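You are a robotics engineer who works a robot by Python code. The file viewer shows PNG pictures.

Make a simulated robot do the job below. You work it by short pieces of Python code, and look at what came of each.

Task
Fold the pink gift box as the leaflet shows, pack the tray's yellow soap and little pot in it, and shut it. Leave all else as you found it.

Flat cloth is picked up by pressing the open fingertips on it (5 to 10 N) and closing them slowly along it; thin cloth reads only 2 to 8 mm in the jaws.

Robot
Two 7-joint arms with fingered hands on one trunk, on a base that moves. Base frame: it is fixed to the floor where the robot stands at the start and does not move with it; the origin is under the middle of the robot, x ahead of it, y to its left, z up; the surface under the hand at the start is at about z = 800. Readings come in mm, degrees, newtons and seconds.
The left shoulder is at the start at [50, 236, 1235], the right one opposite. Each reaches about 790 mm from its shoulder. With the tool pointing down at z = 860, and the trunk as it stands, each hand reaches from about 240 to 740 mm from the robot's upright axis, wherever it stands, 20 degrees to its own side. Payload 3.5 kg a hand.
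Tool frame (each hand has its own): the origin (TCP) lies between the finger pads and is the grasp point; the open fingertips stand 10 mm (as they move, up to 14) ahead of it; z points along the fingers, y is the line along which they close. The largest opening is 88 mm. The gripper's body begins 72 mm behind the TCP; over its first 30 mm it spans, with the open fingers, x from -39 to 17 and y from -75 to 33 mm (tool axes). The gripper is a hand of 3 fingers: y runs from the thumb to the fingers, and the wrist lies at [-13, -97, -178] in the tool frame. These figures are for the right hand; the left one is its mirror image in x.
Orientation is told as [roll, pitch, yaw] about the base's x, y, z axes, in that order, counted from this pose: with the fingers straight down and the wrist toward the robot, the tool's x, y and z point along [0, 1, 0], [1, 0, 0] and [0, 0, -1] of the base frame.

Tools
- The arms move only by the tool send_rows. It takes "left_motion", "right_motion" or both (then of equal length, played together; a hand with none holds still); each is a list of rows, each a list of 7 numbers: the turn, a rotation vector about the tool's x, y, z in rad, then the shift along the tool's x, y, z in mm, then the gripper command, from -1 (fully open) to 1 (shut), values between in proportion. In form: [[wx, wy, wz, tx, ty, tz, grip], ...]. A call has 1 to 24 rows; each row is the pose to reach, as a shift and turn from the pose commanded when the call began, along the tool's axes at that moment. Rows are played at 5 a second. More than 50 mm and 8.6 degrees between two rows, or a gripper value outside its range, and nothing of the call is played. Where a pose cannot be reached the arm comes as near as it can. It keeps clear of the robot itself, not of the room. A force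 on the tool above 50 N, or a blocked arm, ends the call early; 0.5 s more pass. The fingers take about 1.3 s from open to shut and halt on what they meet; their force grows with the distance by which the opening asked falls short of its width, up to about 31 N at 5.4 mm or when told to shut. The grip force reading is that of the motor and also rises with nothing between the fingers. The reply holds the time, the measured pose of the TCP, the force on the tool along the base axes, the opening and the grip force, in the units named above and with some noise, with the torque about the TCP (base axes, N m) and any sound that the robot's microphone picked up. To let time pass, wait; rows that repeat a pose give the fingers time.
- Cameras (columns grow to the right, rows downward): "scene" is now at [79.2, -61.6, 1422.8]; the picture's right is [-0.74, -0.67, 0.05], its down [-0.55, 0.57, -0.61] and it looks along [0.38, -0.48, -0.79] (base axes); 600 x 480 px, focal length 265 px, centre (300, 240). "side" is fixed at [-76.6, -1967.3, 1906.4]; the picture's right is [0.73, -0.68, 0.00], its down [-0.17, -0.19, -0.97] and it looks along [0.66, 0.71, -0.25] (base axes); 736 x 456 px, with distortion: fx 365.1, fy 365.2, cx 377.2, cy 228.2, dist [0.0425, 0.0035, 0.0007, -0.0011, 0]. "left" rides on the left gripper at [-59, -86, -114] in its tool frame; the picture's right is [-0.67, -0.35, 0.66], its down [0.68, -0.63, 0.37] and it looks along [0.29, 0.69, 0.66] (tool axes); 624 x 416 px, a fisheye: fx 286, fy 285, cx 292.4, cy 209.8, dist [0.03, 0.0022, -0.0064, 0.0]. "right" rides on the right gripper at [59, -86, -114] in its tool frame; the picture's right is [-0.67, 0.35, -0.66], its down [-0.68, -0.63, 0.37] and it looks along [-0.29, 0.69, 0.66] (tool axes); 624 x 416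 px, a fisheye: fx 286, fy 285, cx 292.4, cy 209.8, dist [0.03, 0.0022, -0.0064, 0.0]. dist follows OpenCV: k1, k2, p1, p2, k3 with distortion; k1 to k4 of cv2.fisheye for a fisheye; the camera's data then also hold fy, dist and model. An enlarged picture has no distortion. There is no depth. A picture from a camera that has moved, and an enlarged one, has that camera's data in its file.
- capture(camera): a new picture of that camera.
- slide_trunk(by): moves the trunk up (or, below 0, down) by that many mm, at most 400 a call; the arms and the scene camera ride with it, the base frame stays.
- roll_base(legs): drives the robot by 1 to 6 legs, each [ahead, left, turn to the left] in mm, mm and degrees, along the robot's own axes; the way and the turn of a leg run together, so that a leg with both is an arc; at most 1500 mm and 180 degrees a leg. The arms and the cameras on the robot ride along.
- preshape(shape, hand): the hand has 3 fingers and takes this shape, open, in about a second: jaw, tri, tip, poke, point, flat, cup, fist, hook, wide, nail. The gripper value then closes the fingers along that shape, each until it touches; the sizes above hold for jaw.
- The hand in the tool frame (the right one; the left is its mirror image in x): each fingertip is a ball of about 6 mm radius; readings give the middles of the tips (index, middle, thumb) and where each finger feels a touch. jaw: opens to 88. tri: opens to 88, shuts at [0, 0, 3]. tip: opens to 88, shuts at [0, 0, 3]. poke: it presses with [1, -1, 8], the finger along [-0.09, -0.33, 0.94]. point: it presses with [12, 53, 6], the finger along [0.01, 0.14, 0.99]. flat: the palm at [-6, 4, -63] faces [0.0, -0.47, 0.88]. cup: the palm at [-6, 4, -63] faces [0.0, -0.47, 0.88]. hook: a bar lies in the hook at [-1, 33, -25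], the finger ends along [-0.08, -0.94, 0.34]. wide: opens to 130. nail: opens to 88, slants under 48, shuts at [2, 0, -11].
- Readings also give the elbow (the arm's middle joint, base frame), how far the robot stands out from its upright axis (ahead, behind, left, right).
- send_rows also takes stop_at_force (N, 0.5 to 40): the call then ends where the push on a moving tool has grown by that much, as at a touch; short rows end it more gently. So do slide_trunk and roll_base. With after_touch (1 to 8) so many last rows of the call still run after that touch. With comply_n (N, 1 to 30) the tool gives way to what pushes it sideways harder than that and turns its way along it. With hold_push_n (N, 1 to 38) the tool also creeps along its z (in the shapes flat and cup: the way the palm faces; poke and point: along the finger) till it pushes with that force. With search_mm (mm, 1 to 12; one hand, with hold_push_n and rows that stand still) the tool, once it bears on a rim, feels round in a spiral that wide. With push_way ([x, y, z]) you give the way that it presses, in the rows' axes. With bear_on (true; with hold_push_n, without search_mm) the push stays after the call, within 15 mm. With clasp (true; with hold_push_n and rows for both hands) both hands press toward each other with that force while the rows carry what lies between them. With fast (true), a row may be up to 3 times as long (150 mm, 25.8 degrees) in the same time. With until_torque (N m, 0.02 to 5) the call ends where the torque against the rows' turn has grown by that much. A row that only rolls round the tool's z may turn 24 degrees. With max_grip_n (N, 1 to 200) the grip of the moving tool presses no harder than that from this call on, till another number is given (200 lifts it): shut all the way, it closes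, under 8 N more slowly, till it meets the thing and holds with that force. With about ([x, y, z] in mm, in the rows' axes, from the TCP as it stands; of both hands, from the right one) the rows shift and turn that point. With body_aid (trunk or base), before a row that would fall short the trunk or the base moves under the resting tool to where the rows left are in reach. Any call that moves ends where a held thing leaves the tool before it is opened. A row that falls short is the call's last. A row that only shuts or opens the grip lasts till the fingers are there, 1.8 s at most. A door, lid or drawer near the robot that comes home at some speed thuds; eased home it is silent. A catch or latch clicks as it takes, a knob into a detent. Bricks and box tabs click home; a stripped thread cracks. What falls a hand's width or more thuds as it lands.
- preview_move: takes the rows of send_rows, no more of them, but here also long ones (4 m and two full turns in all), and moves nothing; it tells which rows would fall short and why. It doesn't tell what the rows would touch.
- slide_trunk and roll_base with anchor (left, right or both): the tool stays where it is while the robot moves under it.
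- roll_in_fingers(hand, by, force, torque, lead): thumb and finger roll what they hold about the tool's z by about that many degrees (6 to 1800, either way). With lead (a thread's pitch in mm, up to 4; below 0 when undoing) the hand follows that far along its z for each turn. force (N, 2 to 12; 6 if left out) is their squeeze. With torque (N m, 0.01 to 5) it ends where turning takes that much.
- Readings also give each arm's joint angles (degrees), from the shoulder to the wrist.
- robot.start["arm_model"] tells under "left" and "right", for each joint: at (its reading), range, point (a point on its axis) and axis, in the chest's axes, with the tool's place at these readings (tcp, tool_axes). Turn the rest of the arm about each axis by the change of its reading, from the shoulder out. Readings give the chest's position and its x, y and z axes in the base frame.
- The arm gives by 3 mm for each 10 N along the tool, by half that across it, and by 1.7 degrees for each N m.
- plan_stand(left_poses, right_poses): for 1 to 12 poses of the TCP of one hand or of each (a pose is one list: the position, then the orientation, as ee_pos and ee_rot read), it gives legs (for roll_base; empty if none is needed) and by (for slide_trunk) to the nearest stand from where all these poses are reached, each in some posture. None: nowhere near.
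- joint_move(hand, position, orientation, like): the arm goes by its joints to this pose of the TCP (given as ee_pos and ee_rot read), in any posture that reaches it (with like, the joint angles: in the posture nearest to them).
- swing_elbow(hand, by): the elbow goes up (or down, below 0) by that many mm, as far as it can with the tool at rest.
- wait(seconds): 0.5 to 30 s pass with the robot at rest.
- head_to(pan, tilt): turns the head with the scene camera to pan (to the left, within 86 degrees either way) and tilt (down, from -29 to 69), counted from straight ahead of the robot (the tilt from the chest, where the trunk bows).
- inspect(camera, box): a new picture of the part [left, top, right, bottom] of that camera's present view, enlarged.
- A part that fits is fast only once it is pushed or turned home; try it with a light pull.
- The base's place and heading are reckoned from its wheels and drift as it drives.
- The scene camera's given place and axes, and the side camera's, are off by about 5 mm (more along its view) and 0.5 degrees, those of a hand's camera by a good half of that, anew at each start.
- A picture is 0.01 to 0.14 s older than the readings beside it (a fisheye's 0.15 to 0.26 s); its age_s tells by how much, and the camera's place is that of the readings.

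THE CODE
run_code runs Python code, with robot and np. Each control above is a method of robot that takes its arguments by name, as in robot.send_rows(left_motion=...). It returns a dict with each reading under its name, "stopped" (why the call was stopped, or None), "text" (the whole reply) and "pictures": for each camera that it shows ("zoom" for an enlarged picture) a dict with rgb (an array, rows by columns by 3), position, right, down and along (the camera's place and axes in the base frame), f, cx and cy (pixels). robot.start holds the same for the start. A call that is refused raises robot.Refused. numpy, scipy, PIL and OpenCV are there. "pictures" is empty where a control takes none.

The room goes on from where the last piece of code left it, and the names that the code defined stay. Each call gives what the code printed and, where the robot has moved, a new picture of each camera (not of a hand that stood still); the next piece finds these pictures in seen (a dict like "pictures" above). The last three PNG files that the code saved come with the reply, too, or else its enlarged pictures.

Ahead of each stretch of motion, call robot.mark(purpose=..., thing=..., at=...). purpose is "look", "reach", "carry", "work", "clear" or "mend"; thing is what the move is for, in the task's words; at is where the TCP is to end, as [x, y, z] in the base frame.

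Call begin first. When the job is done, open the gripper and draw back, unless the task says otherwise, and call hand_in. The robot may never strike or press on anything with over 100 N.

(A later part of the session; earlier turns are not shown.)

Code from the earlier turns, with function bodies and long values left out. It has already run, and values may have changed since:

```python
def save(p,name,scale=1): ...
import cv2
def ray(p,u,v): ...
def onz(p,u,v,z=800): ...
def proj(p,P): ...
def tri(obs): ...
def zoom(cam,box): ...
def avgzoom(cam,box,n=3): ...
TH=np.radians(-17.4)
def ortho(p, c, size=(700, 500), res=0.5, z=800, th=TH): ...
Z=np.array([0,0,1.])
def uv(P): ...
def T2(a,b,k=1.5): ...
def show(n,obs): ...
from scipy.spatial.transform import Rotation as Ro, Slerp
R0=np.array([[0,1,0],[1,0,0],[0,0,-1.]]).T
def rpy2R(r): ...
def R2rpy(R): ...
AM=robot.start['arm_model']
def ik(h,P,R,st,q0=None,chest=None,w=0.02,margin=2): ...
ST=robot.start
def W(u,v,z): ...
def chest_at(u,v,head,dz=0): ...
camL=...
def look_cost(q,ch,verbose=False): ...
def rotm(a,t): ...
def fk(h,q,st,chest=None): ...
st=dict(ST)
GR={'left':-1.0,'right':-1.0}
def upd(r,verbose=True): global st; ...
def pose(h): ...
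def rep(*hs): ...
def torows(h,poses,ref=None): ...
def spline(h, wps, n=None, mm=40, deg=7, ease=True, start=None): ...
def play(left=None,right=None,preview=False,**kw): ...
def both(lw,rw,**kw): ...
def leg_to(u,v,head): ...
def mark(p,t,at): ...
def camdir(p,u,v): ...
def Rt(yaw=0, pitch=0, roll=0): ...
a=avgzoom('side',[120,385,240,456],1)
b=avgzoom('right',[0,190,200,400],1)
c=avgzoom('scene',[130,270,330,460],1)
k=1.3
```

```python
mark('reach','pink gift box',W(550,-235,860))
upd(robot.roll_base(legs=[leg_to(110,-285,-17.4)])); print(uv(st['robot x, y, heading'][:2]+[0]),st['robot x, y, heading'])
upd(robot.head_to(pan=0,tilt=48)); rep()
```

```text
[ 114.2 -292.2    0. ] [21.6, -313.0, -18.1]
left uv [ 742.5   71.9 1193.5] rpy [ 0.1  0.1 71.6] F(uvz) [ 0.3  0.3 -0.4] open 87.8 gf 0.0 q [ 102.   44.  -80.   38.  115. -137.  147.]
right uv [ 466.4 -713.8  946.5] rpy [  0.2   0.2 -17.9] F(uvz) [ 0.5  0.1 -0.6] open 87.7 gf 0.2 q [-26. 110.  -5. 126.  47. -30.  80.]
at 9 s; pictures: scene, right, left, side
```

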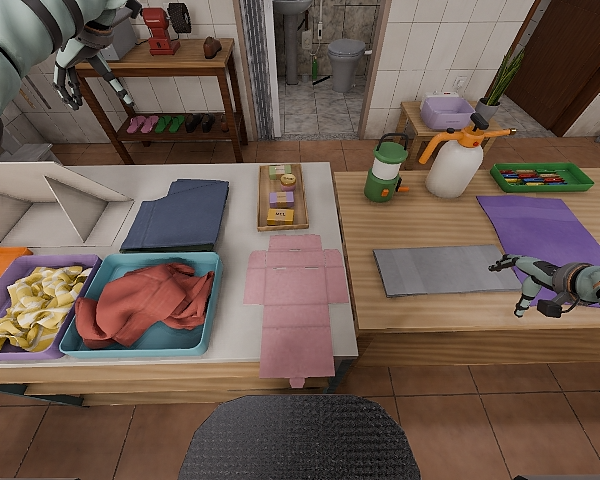

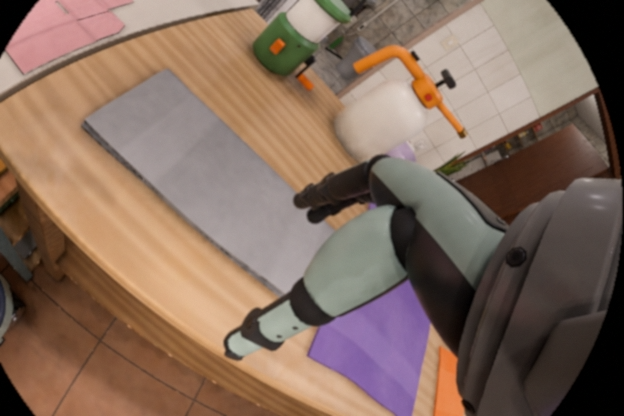

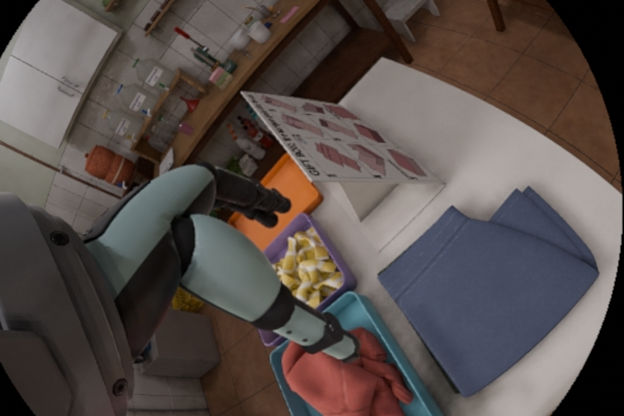

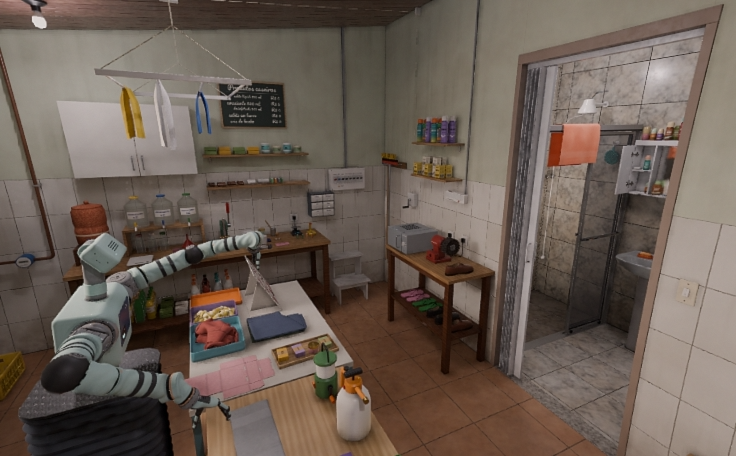

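```python
Sc2=avgzoom('scene',[215,220,380,395],2)
def g_of(o): return 1-o/44.
mark('reach','pink gift box, right side wall',W(560,-410,860))
upd(robot.preshape(shape='nail',hand='right')); print(st['right_fingertips'])
lw=[(W(640,-110,1080),Rt(10),-1),(W(550,-230,985),Rt(-60),-1)]
rw=[(W(555,-420,985),Rt(85,10),g_of(40))]
pl,pr=both(lw,rw); print(len(pl))
play(left=pl,right=pr,preview=True)
```

```text
[[-0.3, 47.5, 1.8], [-6.5, -3.8, -37.9], [-0.3, -49.9, 1.7]]
23
every row is in reach
left fingertips at the last pose, as now bent (base frame): [[460.0, -433.0, 986.0], [474.0, -431.0, 985.0], [444.0, -335.0, 986.0]]
right fingertips at the last pose, as now bent (base frame): [[421.0, -523.0, 994.0], [405.0, -578.0, 1025.0], [384.0, -612.0, 978.0]]
at 10 s; pictures: scene, side, 072_zoom.png, 073_zoom.png
```

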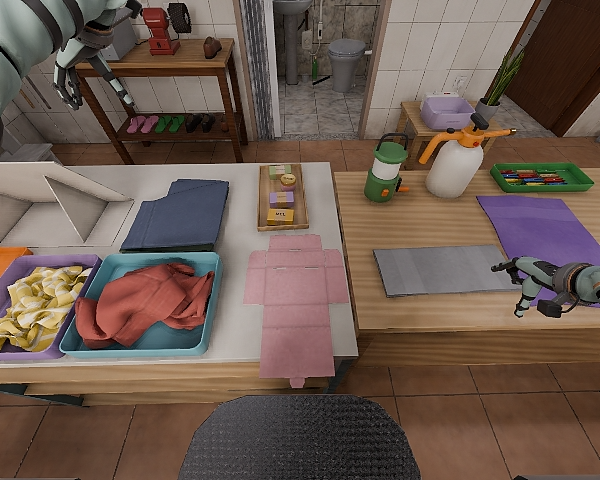

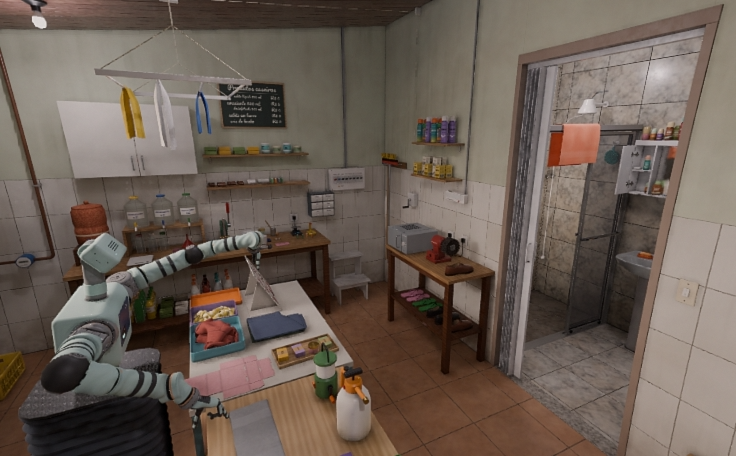

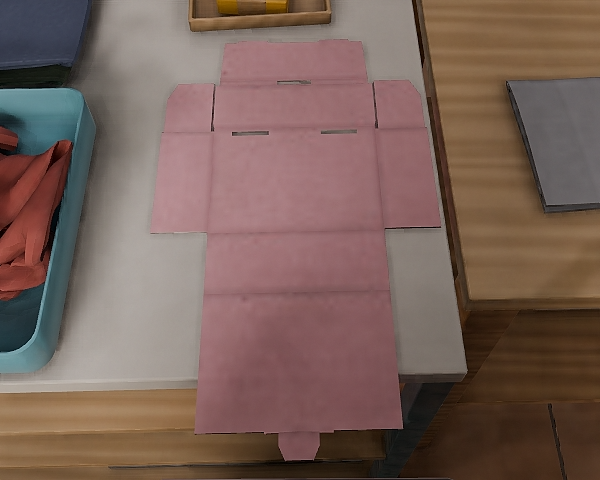

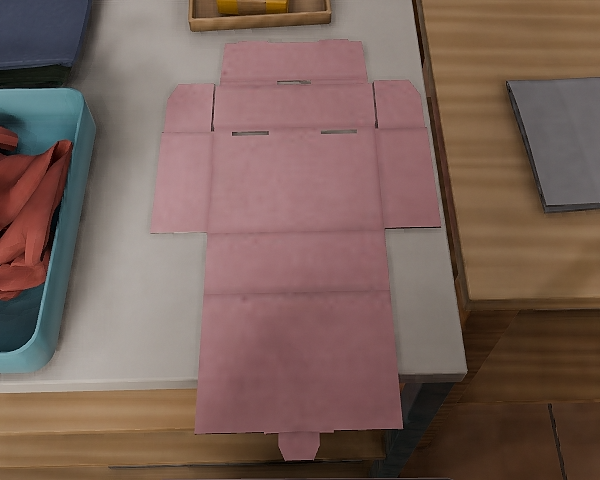

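```python
upd(robot.preshape(shape='nail',hand='left'))
lw=[(W(640,-110,1080),Rt(10),-1),(W(550,-235,985),Rt(-60),g_of(52))]
pl,pr=both(lw,rw)
play(left=pl,right=pr); rep()
if not st['stopped']:
    upd(robot.slide_trunk(by=-125)); rep(); print(st['right_fingertips'],st['left_fingertips'],st['chest position'],st['chest axes'],uv(st['left_elbow']),uv(st['right_elbow']))
```

```text
* left joints allow a turn about the tool's z of [120.0, -90.0]
  * right joints allow a turn about the tool's z of [120.0, -230.0]
left uv [ 548.3 -236.1  987.3] rpy [ -0.1   0.1 -77.2] F(uvz) [-0.  -0.2  0. ] open 51.1 gf 0.1 q [ 62.  52. -60. 116.  85. -67.  34.]
right uv [ 553.  -420.1  987.9] rpy [ 0.  -9.7 67.6] F(uvz) [-0.8 -0.5  0.3] open 40.6 gf 0.1 q [ 47.  56. -42. 105. 119. -71. -22.]
left uv [ 548.4 -233.9  863.8] rpy [ -0.1   0.2 -77.2] F(uvz) [ 0.2  0.8 -0.7] open 51.1 gf 0.0 q [ 71.  59. -62. 126.  82. -68.  44.]
right uv [ 552.3 -420.3  863.2] rpy [-0.1 -9.7 67.6] F(uvz) [ 0.1 -1.  -0.2] open 40.6 gf 0.1 q [ 51.  64. -40. 117. 117. -66. -18.]
[[-0.2, 26.5, -10.1], [-7.1, -3.3, -39.2], [0.6, -27.3, -10.2]] [[-0.7, 32.0, -8.2], [7.5, -2.9, -38.8], [-0.1, -31.9, -10.1]] [55.0, -324.0, 1095.4] [[0.9303, -0.3024, -0.2078], [0.3092, 0.951, 0.0002], [0.1975, -0.0645, 0.9782]] [ 438.1  135.1 1041. ] [ 365.7 -766.6  999.2]
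at 19 s; pictures: scene, right, left, side
```

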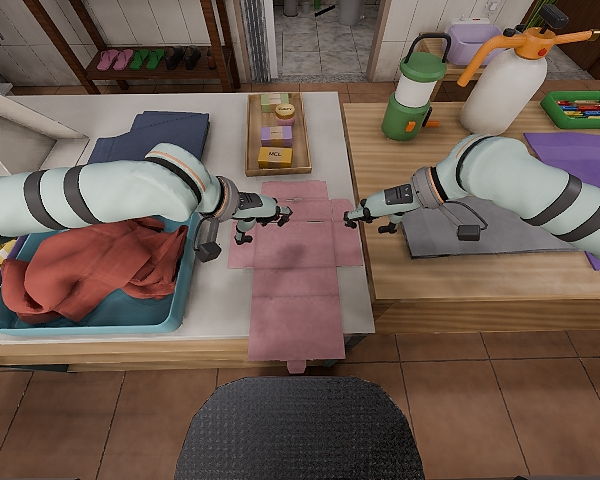

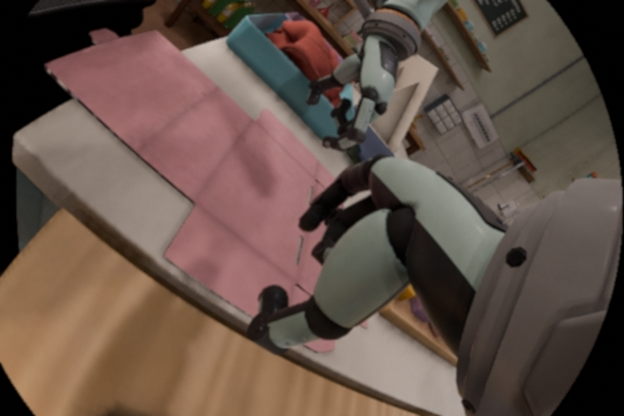

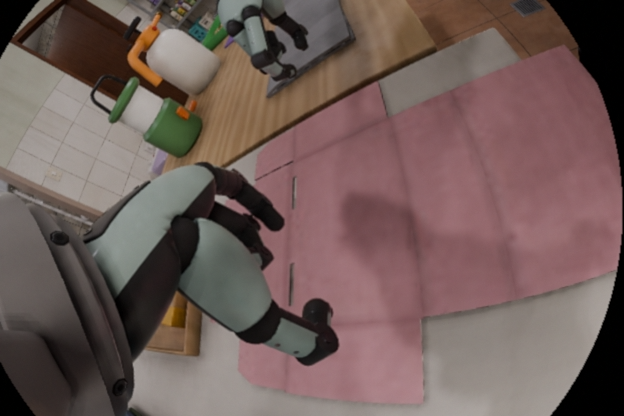

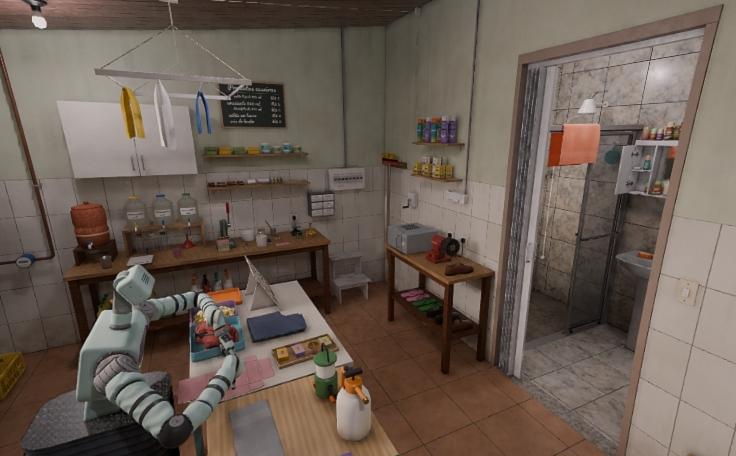

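```python
def bright(p,k=1.6): return np.clip((p['rgb']/255.)**0.6*255*(k/1.6),0,255).astype(np.uint8)
a=avgzoom('scene',[335,185,425,250],2); save(bright(a),'a.png',1.5)
b=avgzoom('right',[225,260,345,380],2); c=avgzoom('left',[225,0,325,100],2)
save(np.hstack([bright(b),bright(c)]),'b.png')
L2=avgzoom('left',[220,50,480,416],2); R2=avgzoom('right',[130,90,380,380],2); Sc3=avgzoom('scene',[215,165,385,380],2)
keep2=dict(seen)
os_=[ortho(p,W(562,-284,0)[:2],(330,330),0.5,z=802) for p in (L2,R2,Sc3)]
for o in os_:
    for k in range(0,661,100): 
        cv2.line(o,(330+((k-300)),0),(330+(k-300),659),(0,255,0),1); cv2.line(o,(0,330+k-300),(659,330+k-300),(0,255,0),1)
save(np.hstack(os_),'c.png')
```

```text
at 19 s; pictures: a.png, b.png, c.png
```

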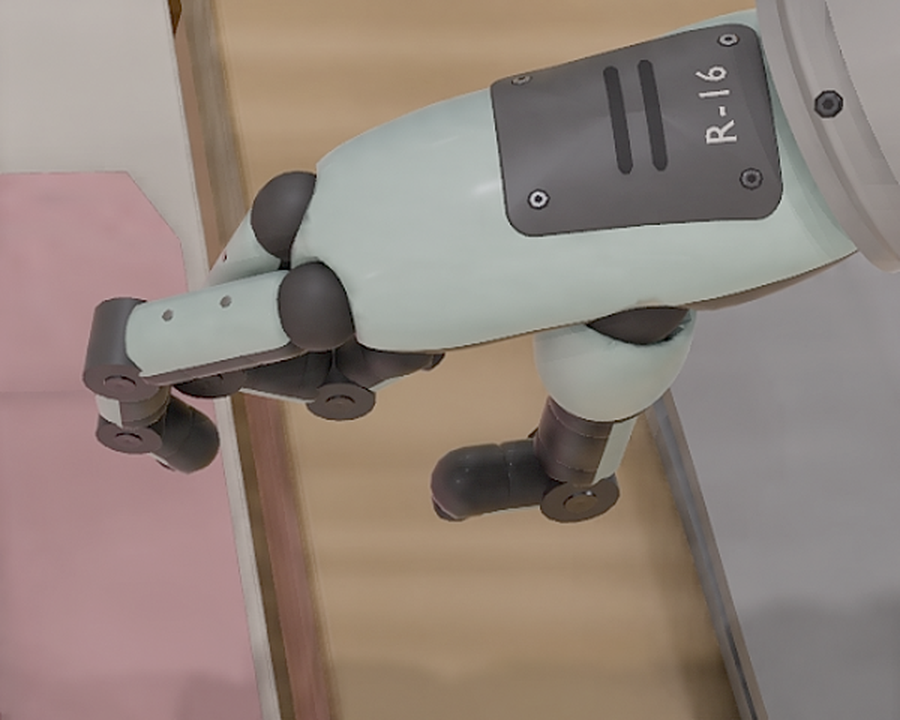

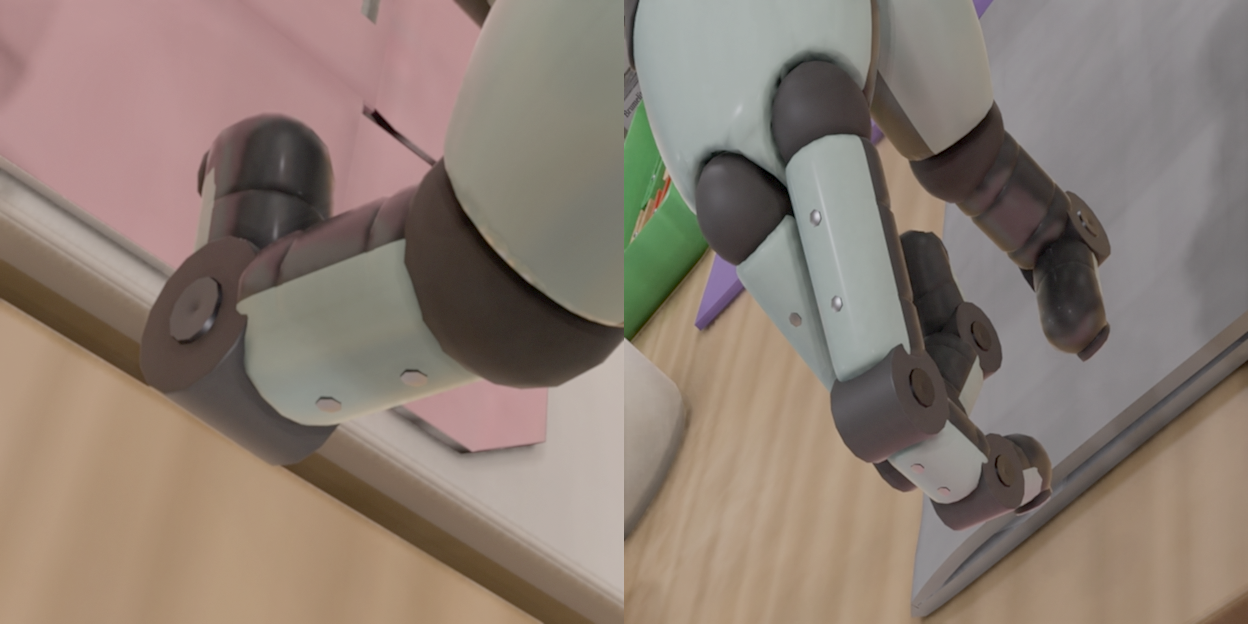

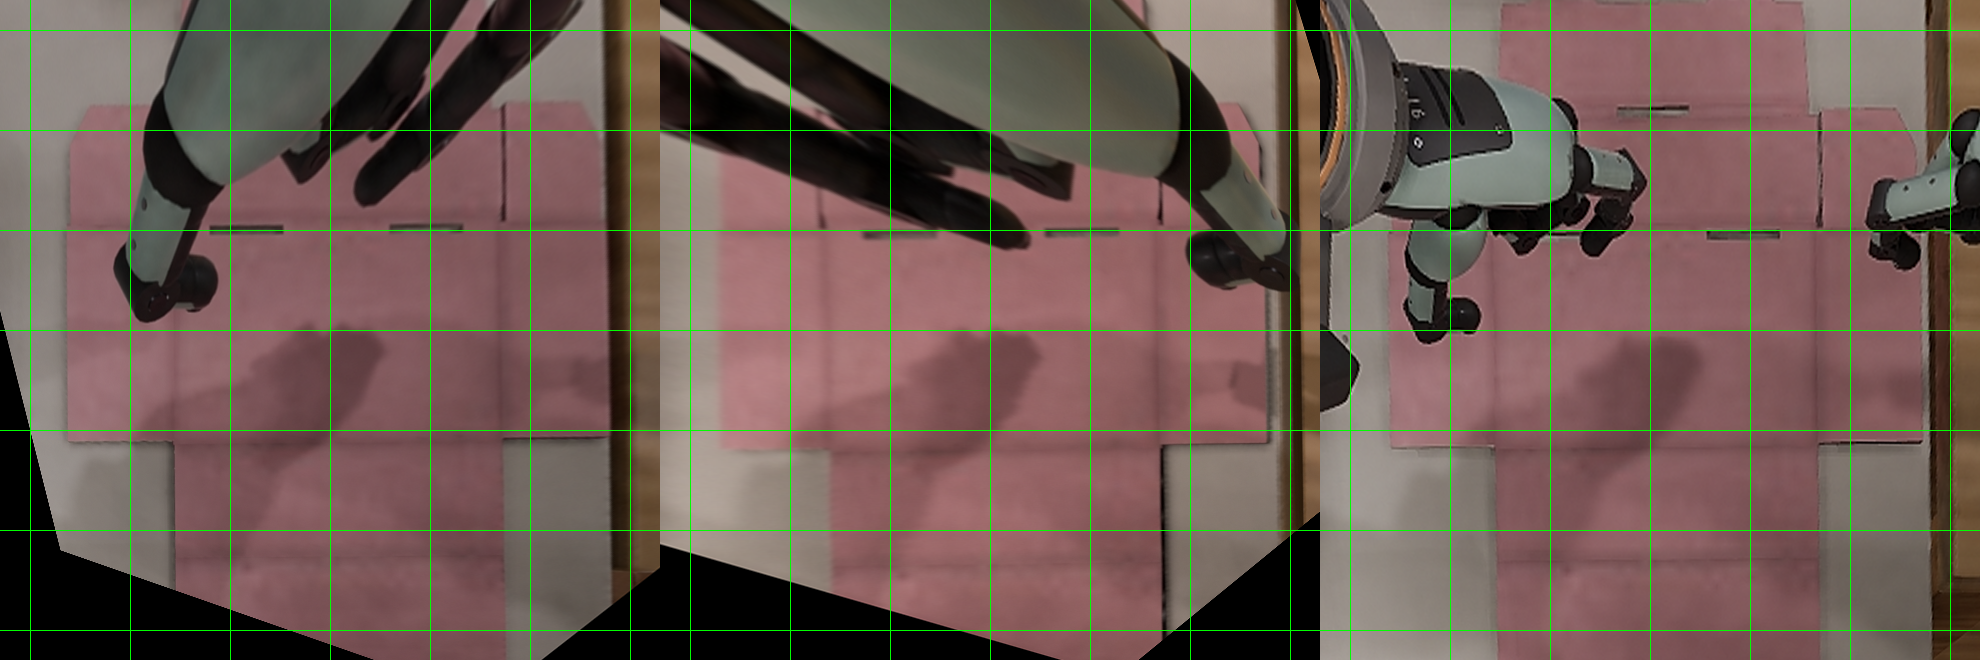

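```python
def tool(h,X): P,R=pose(h); return R.T@(X-P)
def tipw(h,i): P,R=pose(h); return P+R@np.array(st[h+'_fingertips'][i])
tb=tipw('right',2)
print('ball proj',proj(a,tb)*1.5,proj(b,tb),proj(c,tb))
ib=tipw('right',0); print('index proj',proj(a,ib)*1.5,proj(c,ib))
def trit(obs):
    X,e=tri(obs); return tool('right',X),e
print('ball',trit([(a,466/1.5,480/1.5),(b,272,175),(c,448,318)]))
print('IP disc',trit([(a,580/1.5,503/1.5),(b,194,309),(c,458,218)]))
print('nail',trit([(a,443/1.5,515/1.5),(b,215,160),(c,469,350)]))
print('MCP',trit([(a,612/1.5,400/1.5),(b,520,260),(c,335,140)]))
print('idx DIP',trit([(a,128/1.5,440/1.5),(c,381,470)]),'idx PIP',trit([(a,119/1.5,381/1.5),(c,298,386)]),'idx MCP',trit([(a,316/1.5,305/1.5),(c,198,108)]),'mid MCP',trit([(a,292/1.5,213/1.5),(c,118,208)]))
d=avgzoom('left',[280,35,325,80],3); e=avgzoom('scene',[368,212,408,244],3); f=avgzoom('right',[95,30,175,110] if False else [295,70,365,160],3)
save(bright(d),'a.png',1.5); save(bright(e),'b.png',1.5); save(bright(f),'c.png',1.5)
```

```text
ball proj [480.  470.4] [261.8 188.5] [459.1 305.7]
index proj [196.2 421.2] [398.8 460.9]
ball (array([  0.1, -25. ,  -9.5]), [2.1, 0.3, 1.8])
IP disc (array([  5.5, -43.5, -17.1]), [2.9, 0.7, 3.0])
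nail (array([  2.3, -23.5,  -2.1]), [3.1, 0.5, 3.6])
MCP (array([ -2.3, -36.4, -43. ]), [5.8, 2.7, 3.3])
idx DIP (array([  6.7,  41.2, -14.5]), [2.2, 2.2]) idx PIP (array([  8.9,  49.5, -34.3]), [2.1, 2.1]) idx MCP (array([ 11. ,  27.4, -66. ]), [2.1, 2.1]) mid MCP (array([ -7.6,  30.4, -65.1]), [2.1, 2.1])
at 19 s; pictures: a.png, b.png, c.png
```

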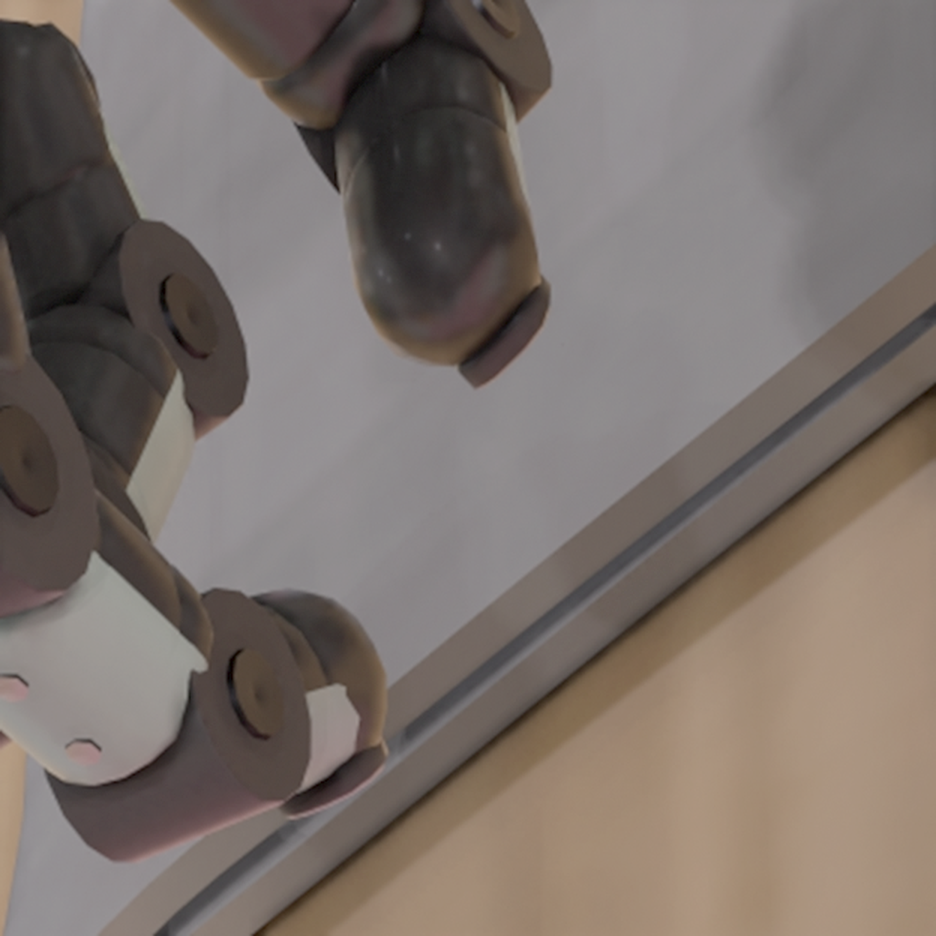

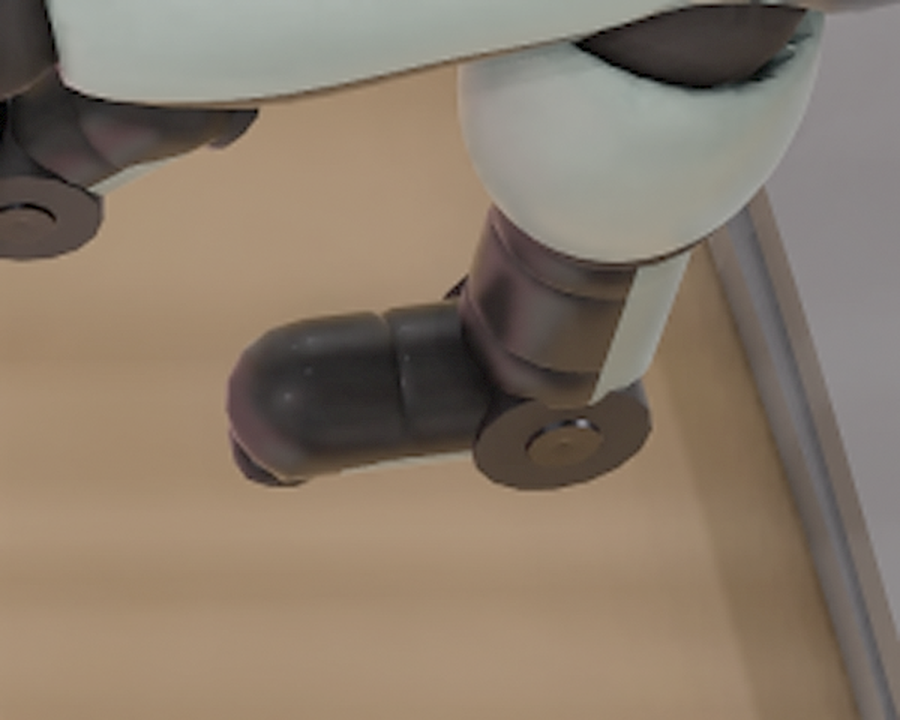

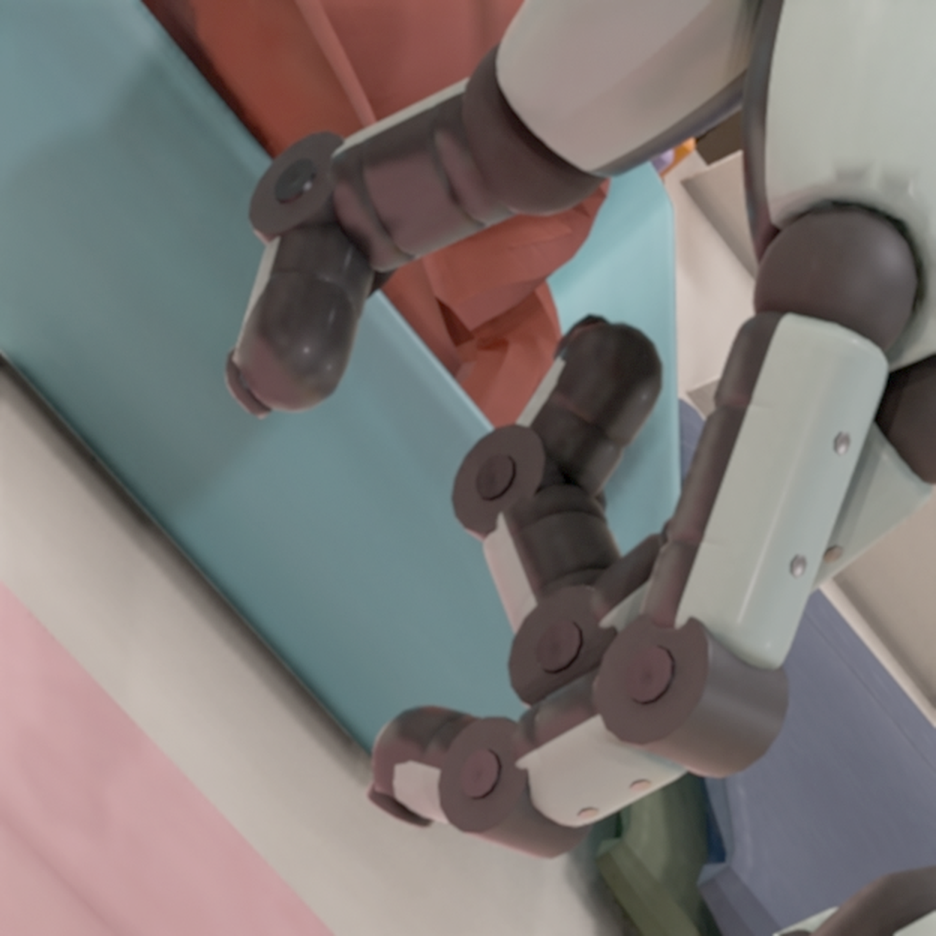

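```python
a=avgzoom('scene',[60,200,260,350],1); save(bright(a),'a.png',1.5)
b=avgzoom('right',[210,0,350,140],1); save(bright(b),'b.png',1.3)
c=avgzoom('side',[180,305,260,365],1); save(bright(c),'c.png',1.3)
```

```text
at 19 s; pictures: a.png, b.png, c.png
```

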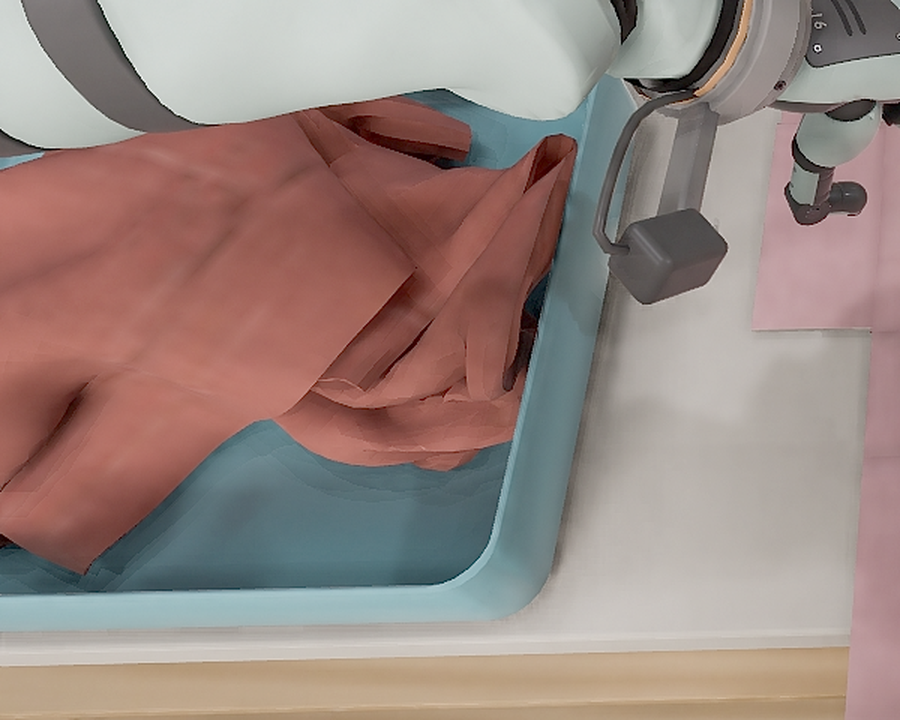

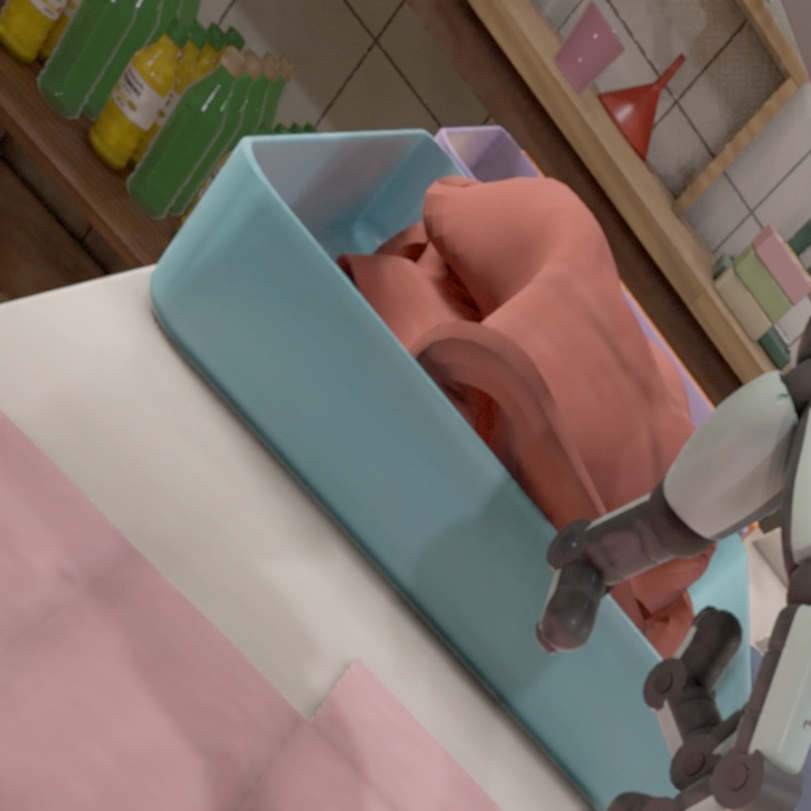

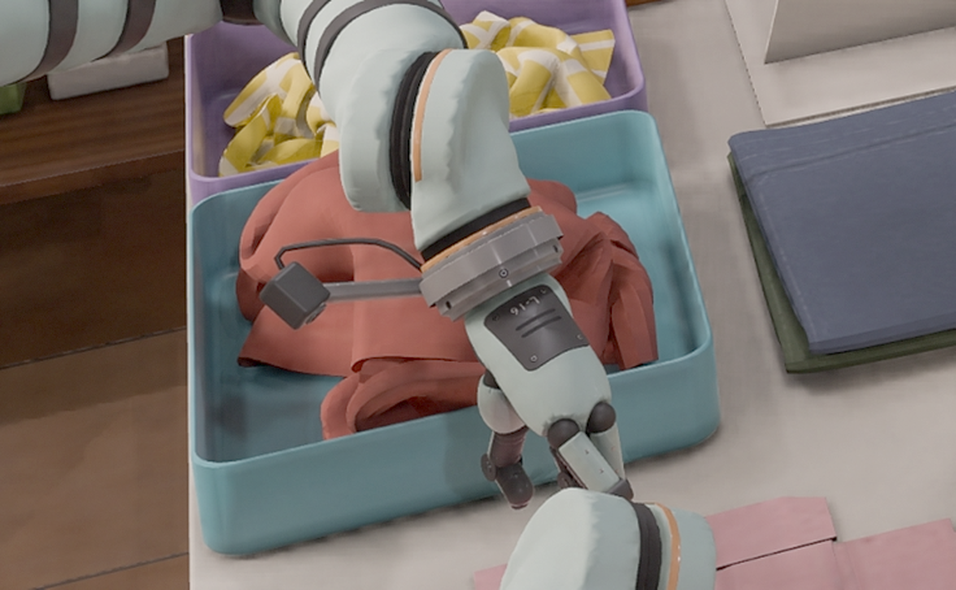

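```python
show('bin corner',[(a,478/1.5,568/1.5),(b,247/1.3,145/1.3)])
show('bin corner side',[(a,478/1.5,568/1.5),(c,196/1.3,460/1.3)])
print('bin foot',uv(onz(b,350/1.3,535/1.3)),uv(onz(a,580/1.5,420/1.5)))
show('cloth peak',[(a,330/1.5,200/1.5),(b,600/1.3,240/1.3)])
d=avgzoom('scene',[345,280,405,345],2); e=avgzoom('right',[0,110,130,260],2); f=avgzoom('left',[410,10,510,90],2)
save(bright(d),'a.png');save(bright(e),'b.png');save(bright(f),'c.png')
```

```text
bin corner uv [388.2 -89.9 859.7] [1.7, 1.7]
bin corner side uv [389.  -95.5 875.2] [2.9, 2.9]
bin foot [476.7 -77.7 800. ] [464.2 -87.7 800. ]
cloth peak uv [484.1 -45.2 921.4] [14.2, 14.2]
at 19 s; pictures: a.png, b.png, c.png
```

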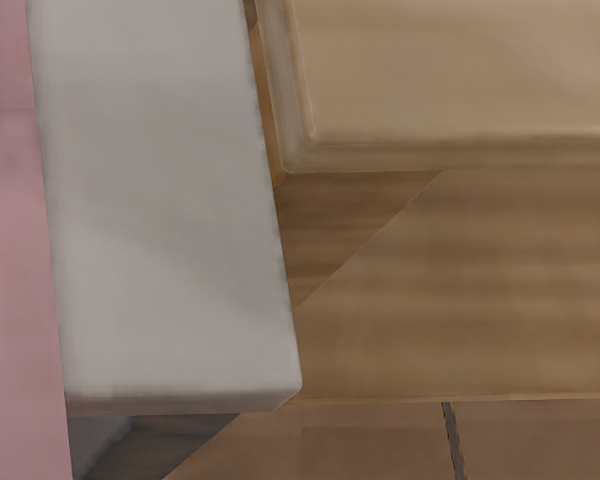

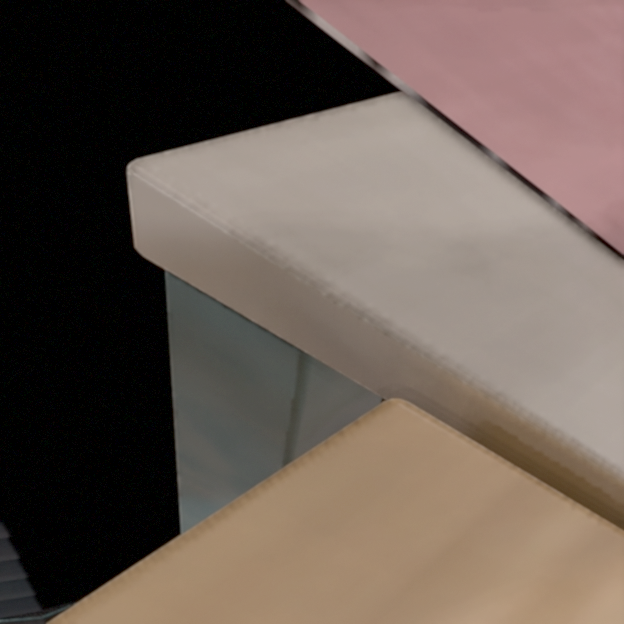

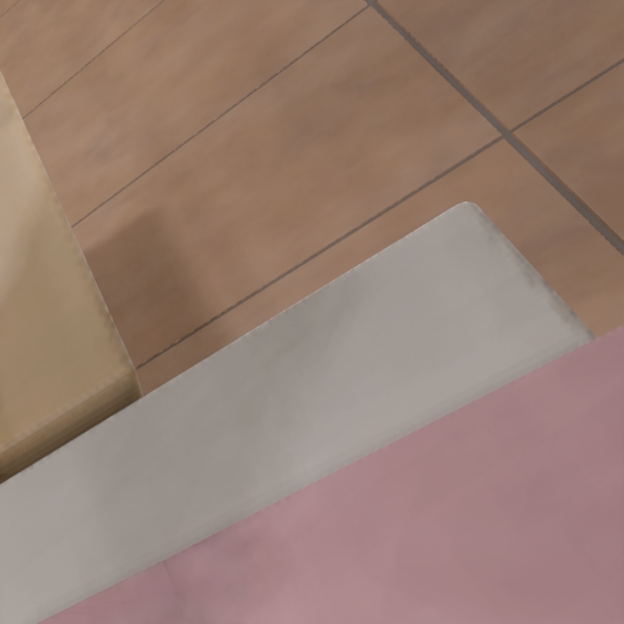

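```python
show('white',[(e,133,167),(f,467,206)]); show('white',[(e,133,167),(d,299,387)])
show('wood',[(e,397,403),(f,127,369)]); show('wood',[(e,397,403),(d,315,136)])
print(uv(pose('left')[0]+pose('left')[1]@camL['p']))
```

```text
white uv [ 380.3 -428.4  798.4] [1.1, 1.1]
white uv [ 379.8 -426.7  797.7] [1.7, 1.7]
wood uv [ 441.2 -441.1  799.3] [1.0, 1.0]
wood uv [ 440.5 -439.5  797.4] [1.1, 1.1]
[ 454.6 -189.5  978.2]
at 19 s; pictures: none, as the robot has not moved
```

```python
BX=dict(u=562.5,v=-286.8,th=0.7,z=800.)
def B(a,b,z=0):
    t=np.radians(BX['th']); return W(BX['u']+a*np.cos(t)-b*np.sin(t),BX['v']+a*np.sin(t)+b*np.cos(t),BX['z']+z)
def ab(P):
    q=uv(P); t=np.radians(BX['th']); x,y=q[0]-BX['u'],q[1]-BX['v']
    return np.array([x*np.cos(t)+y*np.sin(t),-x*np.sin(t)+y*np.cos(t),q[2]-BX['z']])
def at(P,R,off): return np.array(P)-R@np.array(off,float)
def tips(h): print(h,'tips(abz) idx',ab(tipw(h,0)),'thumb',ab(tipw(h,2)),'tool',st[h+'_fingertips'])
print('pedestal',[uv(onz(seen['scene'],298,377,z)) for z in (780,825,870)])
TB=np.array([0.3,-27.3,-10.2])
RS=Rt(90.7,8)
mark('reach','pink gift box, floor',B(0,48,0))
lw=[(B(0,48,12),Rt(-60),g_of(16))]
rw=[(at(B(-12,-138,22),RS,TB),RS,g_of(40))]
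pl,pr=both(lw,rw,mm=25); play(left=pl,right=pr); rep(); tips('left'); tips('right')
P,R=pose('left')
r=play(left=[(P-Z*d,R,GR['left']) for d in (3,6,8,10,12,13,14,15,16,17,18,19,20)],stop_at_force=4); rep('left'); tips('left'); print(r['text'])
```

```text
pedestal [array([ 314.5, -291.3,  780. ]), array([ 312.4, -291.6,  825. ]), array([ 310.3, -291.9,  870. ])]
  * left joints allow a turn about the tool's z of [270.0, -80.0]
  * right joints allow a turn about the tool's z of [120.0, -230.0]
left uv [ 561.7 -240.   811.4] rpy [  0.2   0.  -77.8] F(uvz) [-0.1 -0.   0.3] open 20.6 gf 0.1 q [ 66.  54. -64. 120.  74. -63.  39.]
right uv [ 552.2 -396.8  815.7] rpy [ 0.2 -8.4 73. ] F(uvz) [ 0.5 -1.1 -0.3] open 40.6 gf 0.2 q [ 51.  56. -45. 111. 114. -68. -23.]
left tips(abz) idx [ 4.6 34.6 23.1] thumb [-9.5 59.6 23.4] tool [[-1.6, 13.0, -11.7], [7.7, -3.2, -40.3], [-1.9, -15.7, -12.0]]
right tips(abz) idx [-11.2 -85.1  29.6] thumb [ -12.3 -138.4   21.8] tool [[-0.2, 26.5, -10.1], [-7.1, -3.3, -39.2], [0.6, -27.3, -10.2]]
STOPPED: stopped in row 9 (left hand): the force on the tool changed by as much as was asked; the commanded pose now lies on the row's line, as far along as the tool got
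  * left_touch [[-4.9, 9.9, -5.5], None, None]
  * left joints allow a turn about the tool's z of [260.0, -80.0]
  * stopped in row 9 (left hand) the force on the tool changed by as much as was asked; the commanded pose now lies on the row's line, as far along as the tool got
left uv [ 561.4 -240.3  797.4] rpy [  0.1   0.  -77.7] F(uvz) [0.  0.3 2.1] open 16.5 gf 0.1 q [ 64.  54. -65. 119.  72. -62.  38.]
left tips(abz) idx [ 4.3 32.9  8.2] thumb [-9.7 58.6  8.7] tool [[-2.3, 14.3, -10.8], [7.7, -3.2, -40.3], [-2.1, -15.0, -11.3]]
clock: 22.3
left_ee_pos: [463.8, -397.2, 797.4]
left_ee_rot: [0.1, 0.0, -77.7]
left_wrist_force: [0.1, 0.3, 2.1]
left_torque: [-0.03, 0.0, -0.01]
left_opening: 16.5
left_grip_force: 0.1
left_shape: nail
left_fingertips: [[-2.3, 14.3, -10.8], [7.7, -3.2, -40.3], [-2.1, -15.0, -11.3]]
left_touch: [[-4.9, 9.9, -5.5], -, -]
left_joint angles: [64.4, 53.8, -64.6, 119.1, 72.5, -61.9, 38.0]
left_elbow: [450.6, -12.9, 999.4]
right_ee_pos: [408.2, -543.7, 815.6]
right_ee_rot: [0.2, -8.4, 72.9]
right_wrist_force: [0.5, -0.4, 0.6]
right_torque: [-0.02, -0.01, 0.0]
right_opening: 40.6
right_grip_force: 0.0
right_shape: nail
right_fingertips: [[-0.2, 26.5, -10.1], [-7.1, -3.3, -39.2], [0.6, -27.3, -10.2]]
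right_joint angles: [50.9, 56.0, -44.9, 110.9, 113.4, -68.2, -23.0]
right_elbow: [142.1, -821.1, 971.1]
left joints allow a turn about the tool's z of: [260.0, -80.0]
trunk travel left (down, up): [-175.0, 280.0]
robot x, y, heading: [21.6, -312.7, -18.1]
stands out: [511.0, 259.0, 480.0, 518.0]
chest position: [55.5, -324.0, 1094.0]
chest axes: [[0.9301, -0.3024, -0.2085], [0.3092, 0.951, 0.0001], [0.1983, -0.0645, 0.978]]
head pan, tilt: [-0.1, 48.0]
stopped in row 9 (left hand): the force on the tool changed by as much as was asked; the commanded pose now lies on the row's line, as far along as the tool got
at 22 s; pictures: scene, right, left, side
```

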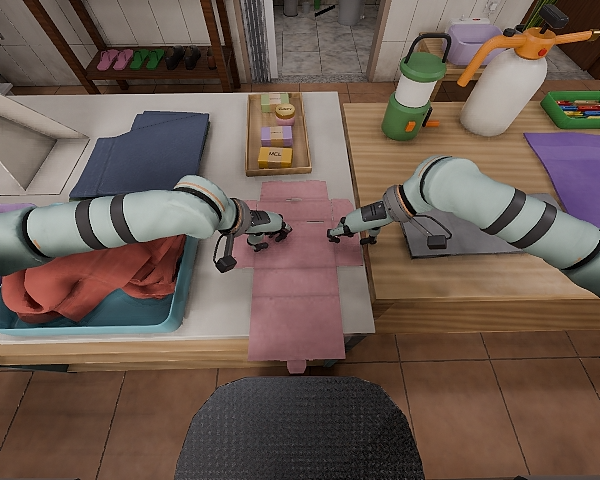

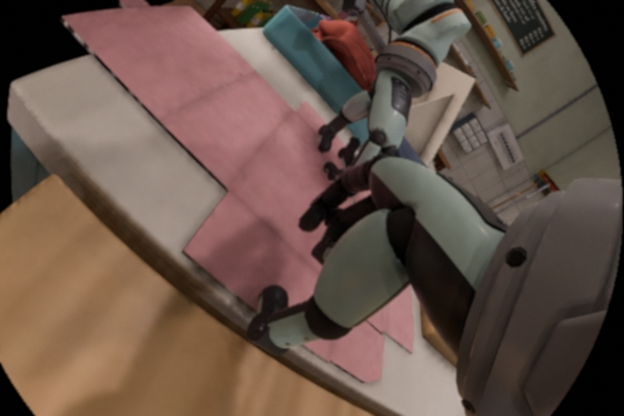

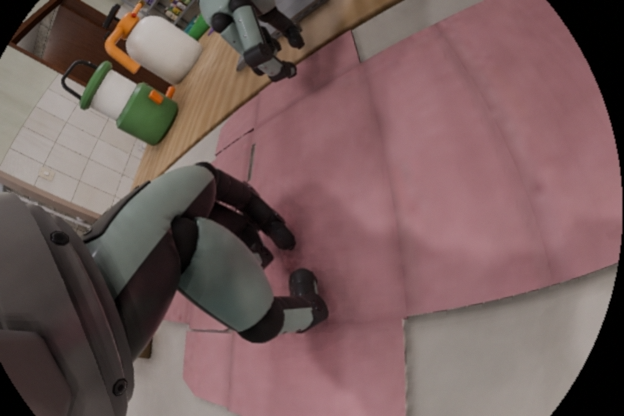

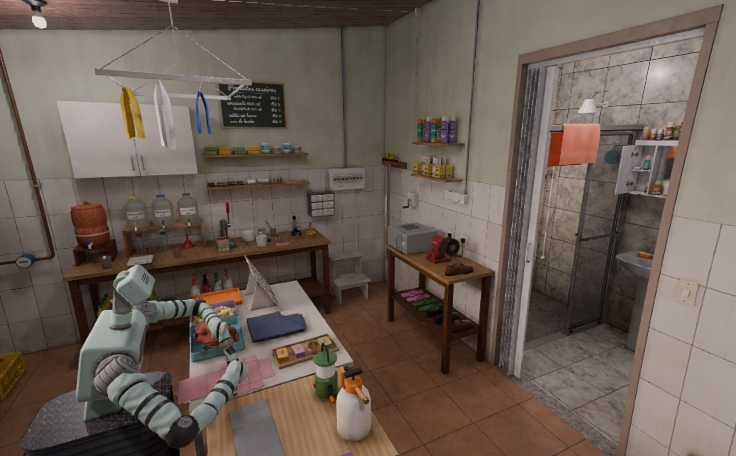

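```python
a=avgzoom('side',[20,380,220,456],1); save(bright(a,2.2),'a.png',1.5)
b=avgzoom('scene',[170,340,430,480],1); save(bright(b,2.0),'b.png',1.5)
c=avgzoom('right',[30,0,230,80],1); save(bright(c,2.5),'c.png',1.3)
```

```text
at 22 s; pictures: a.png, b.png, c.png
```

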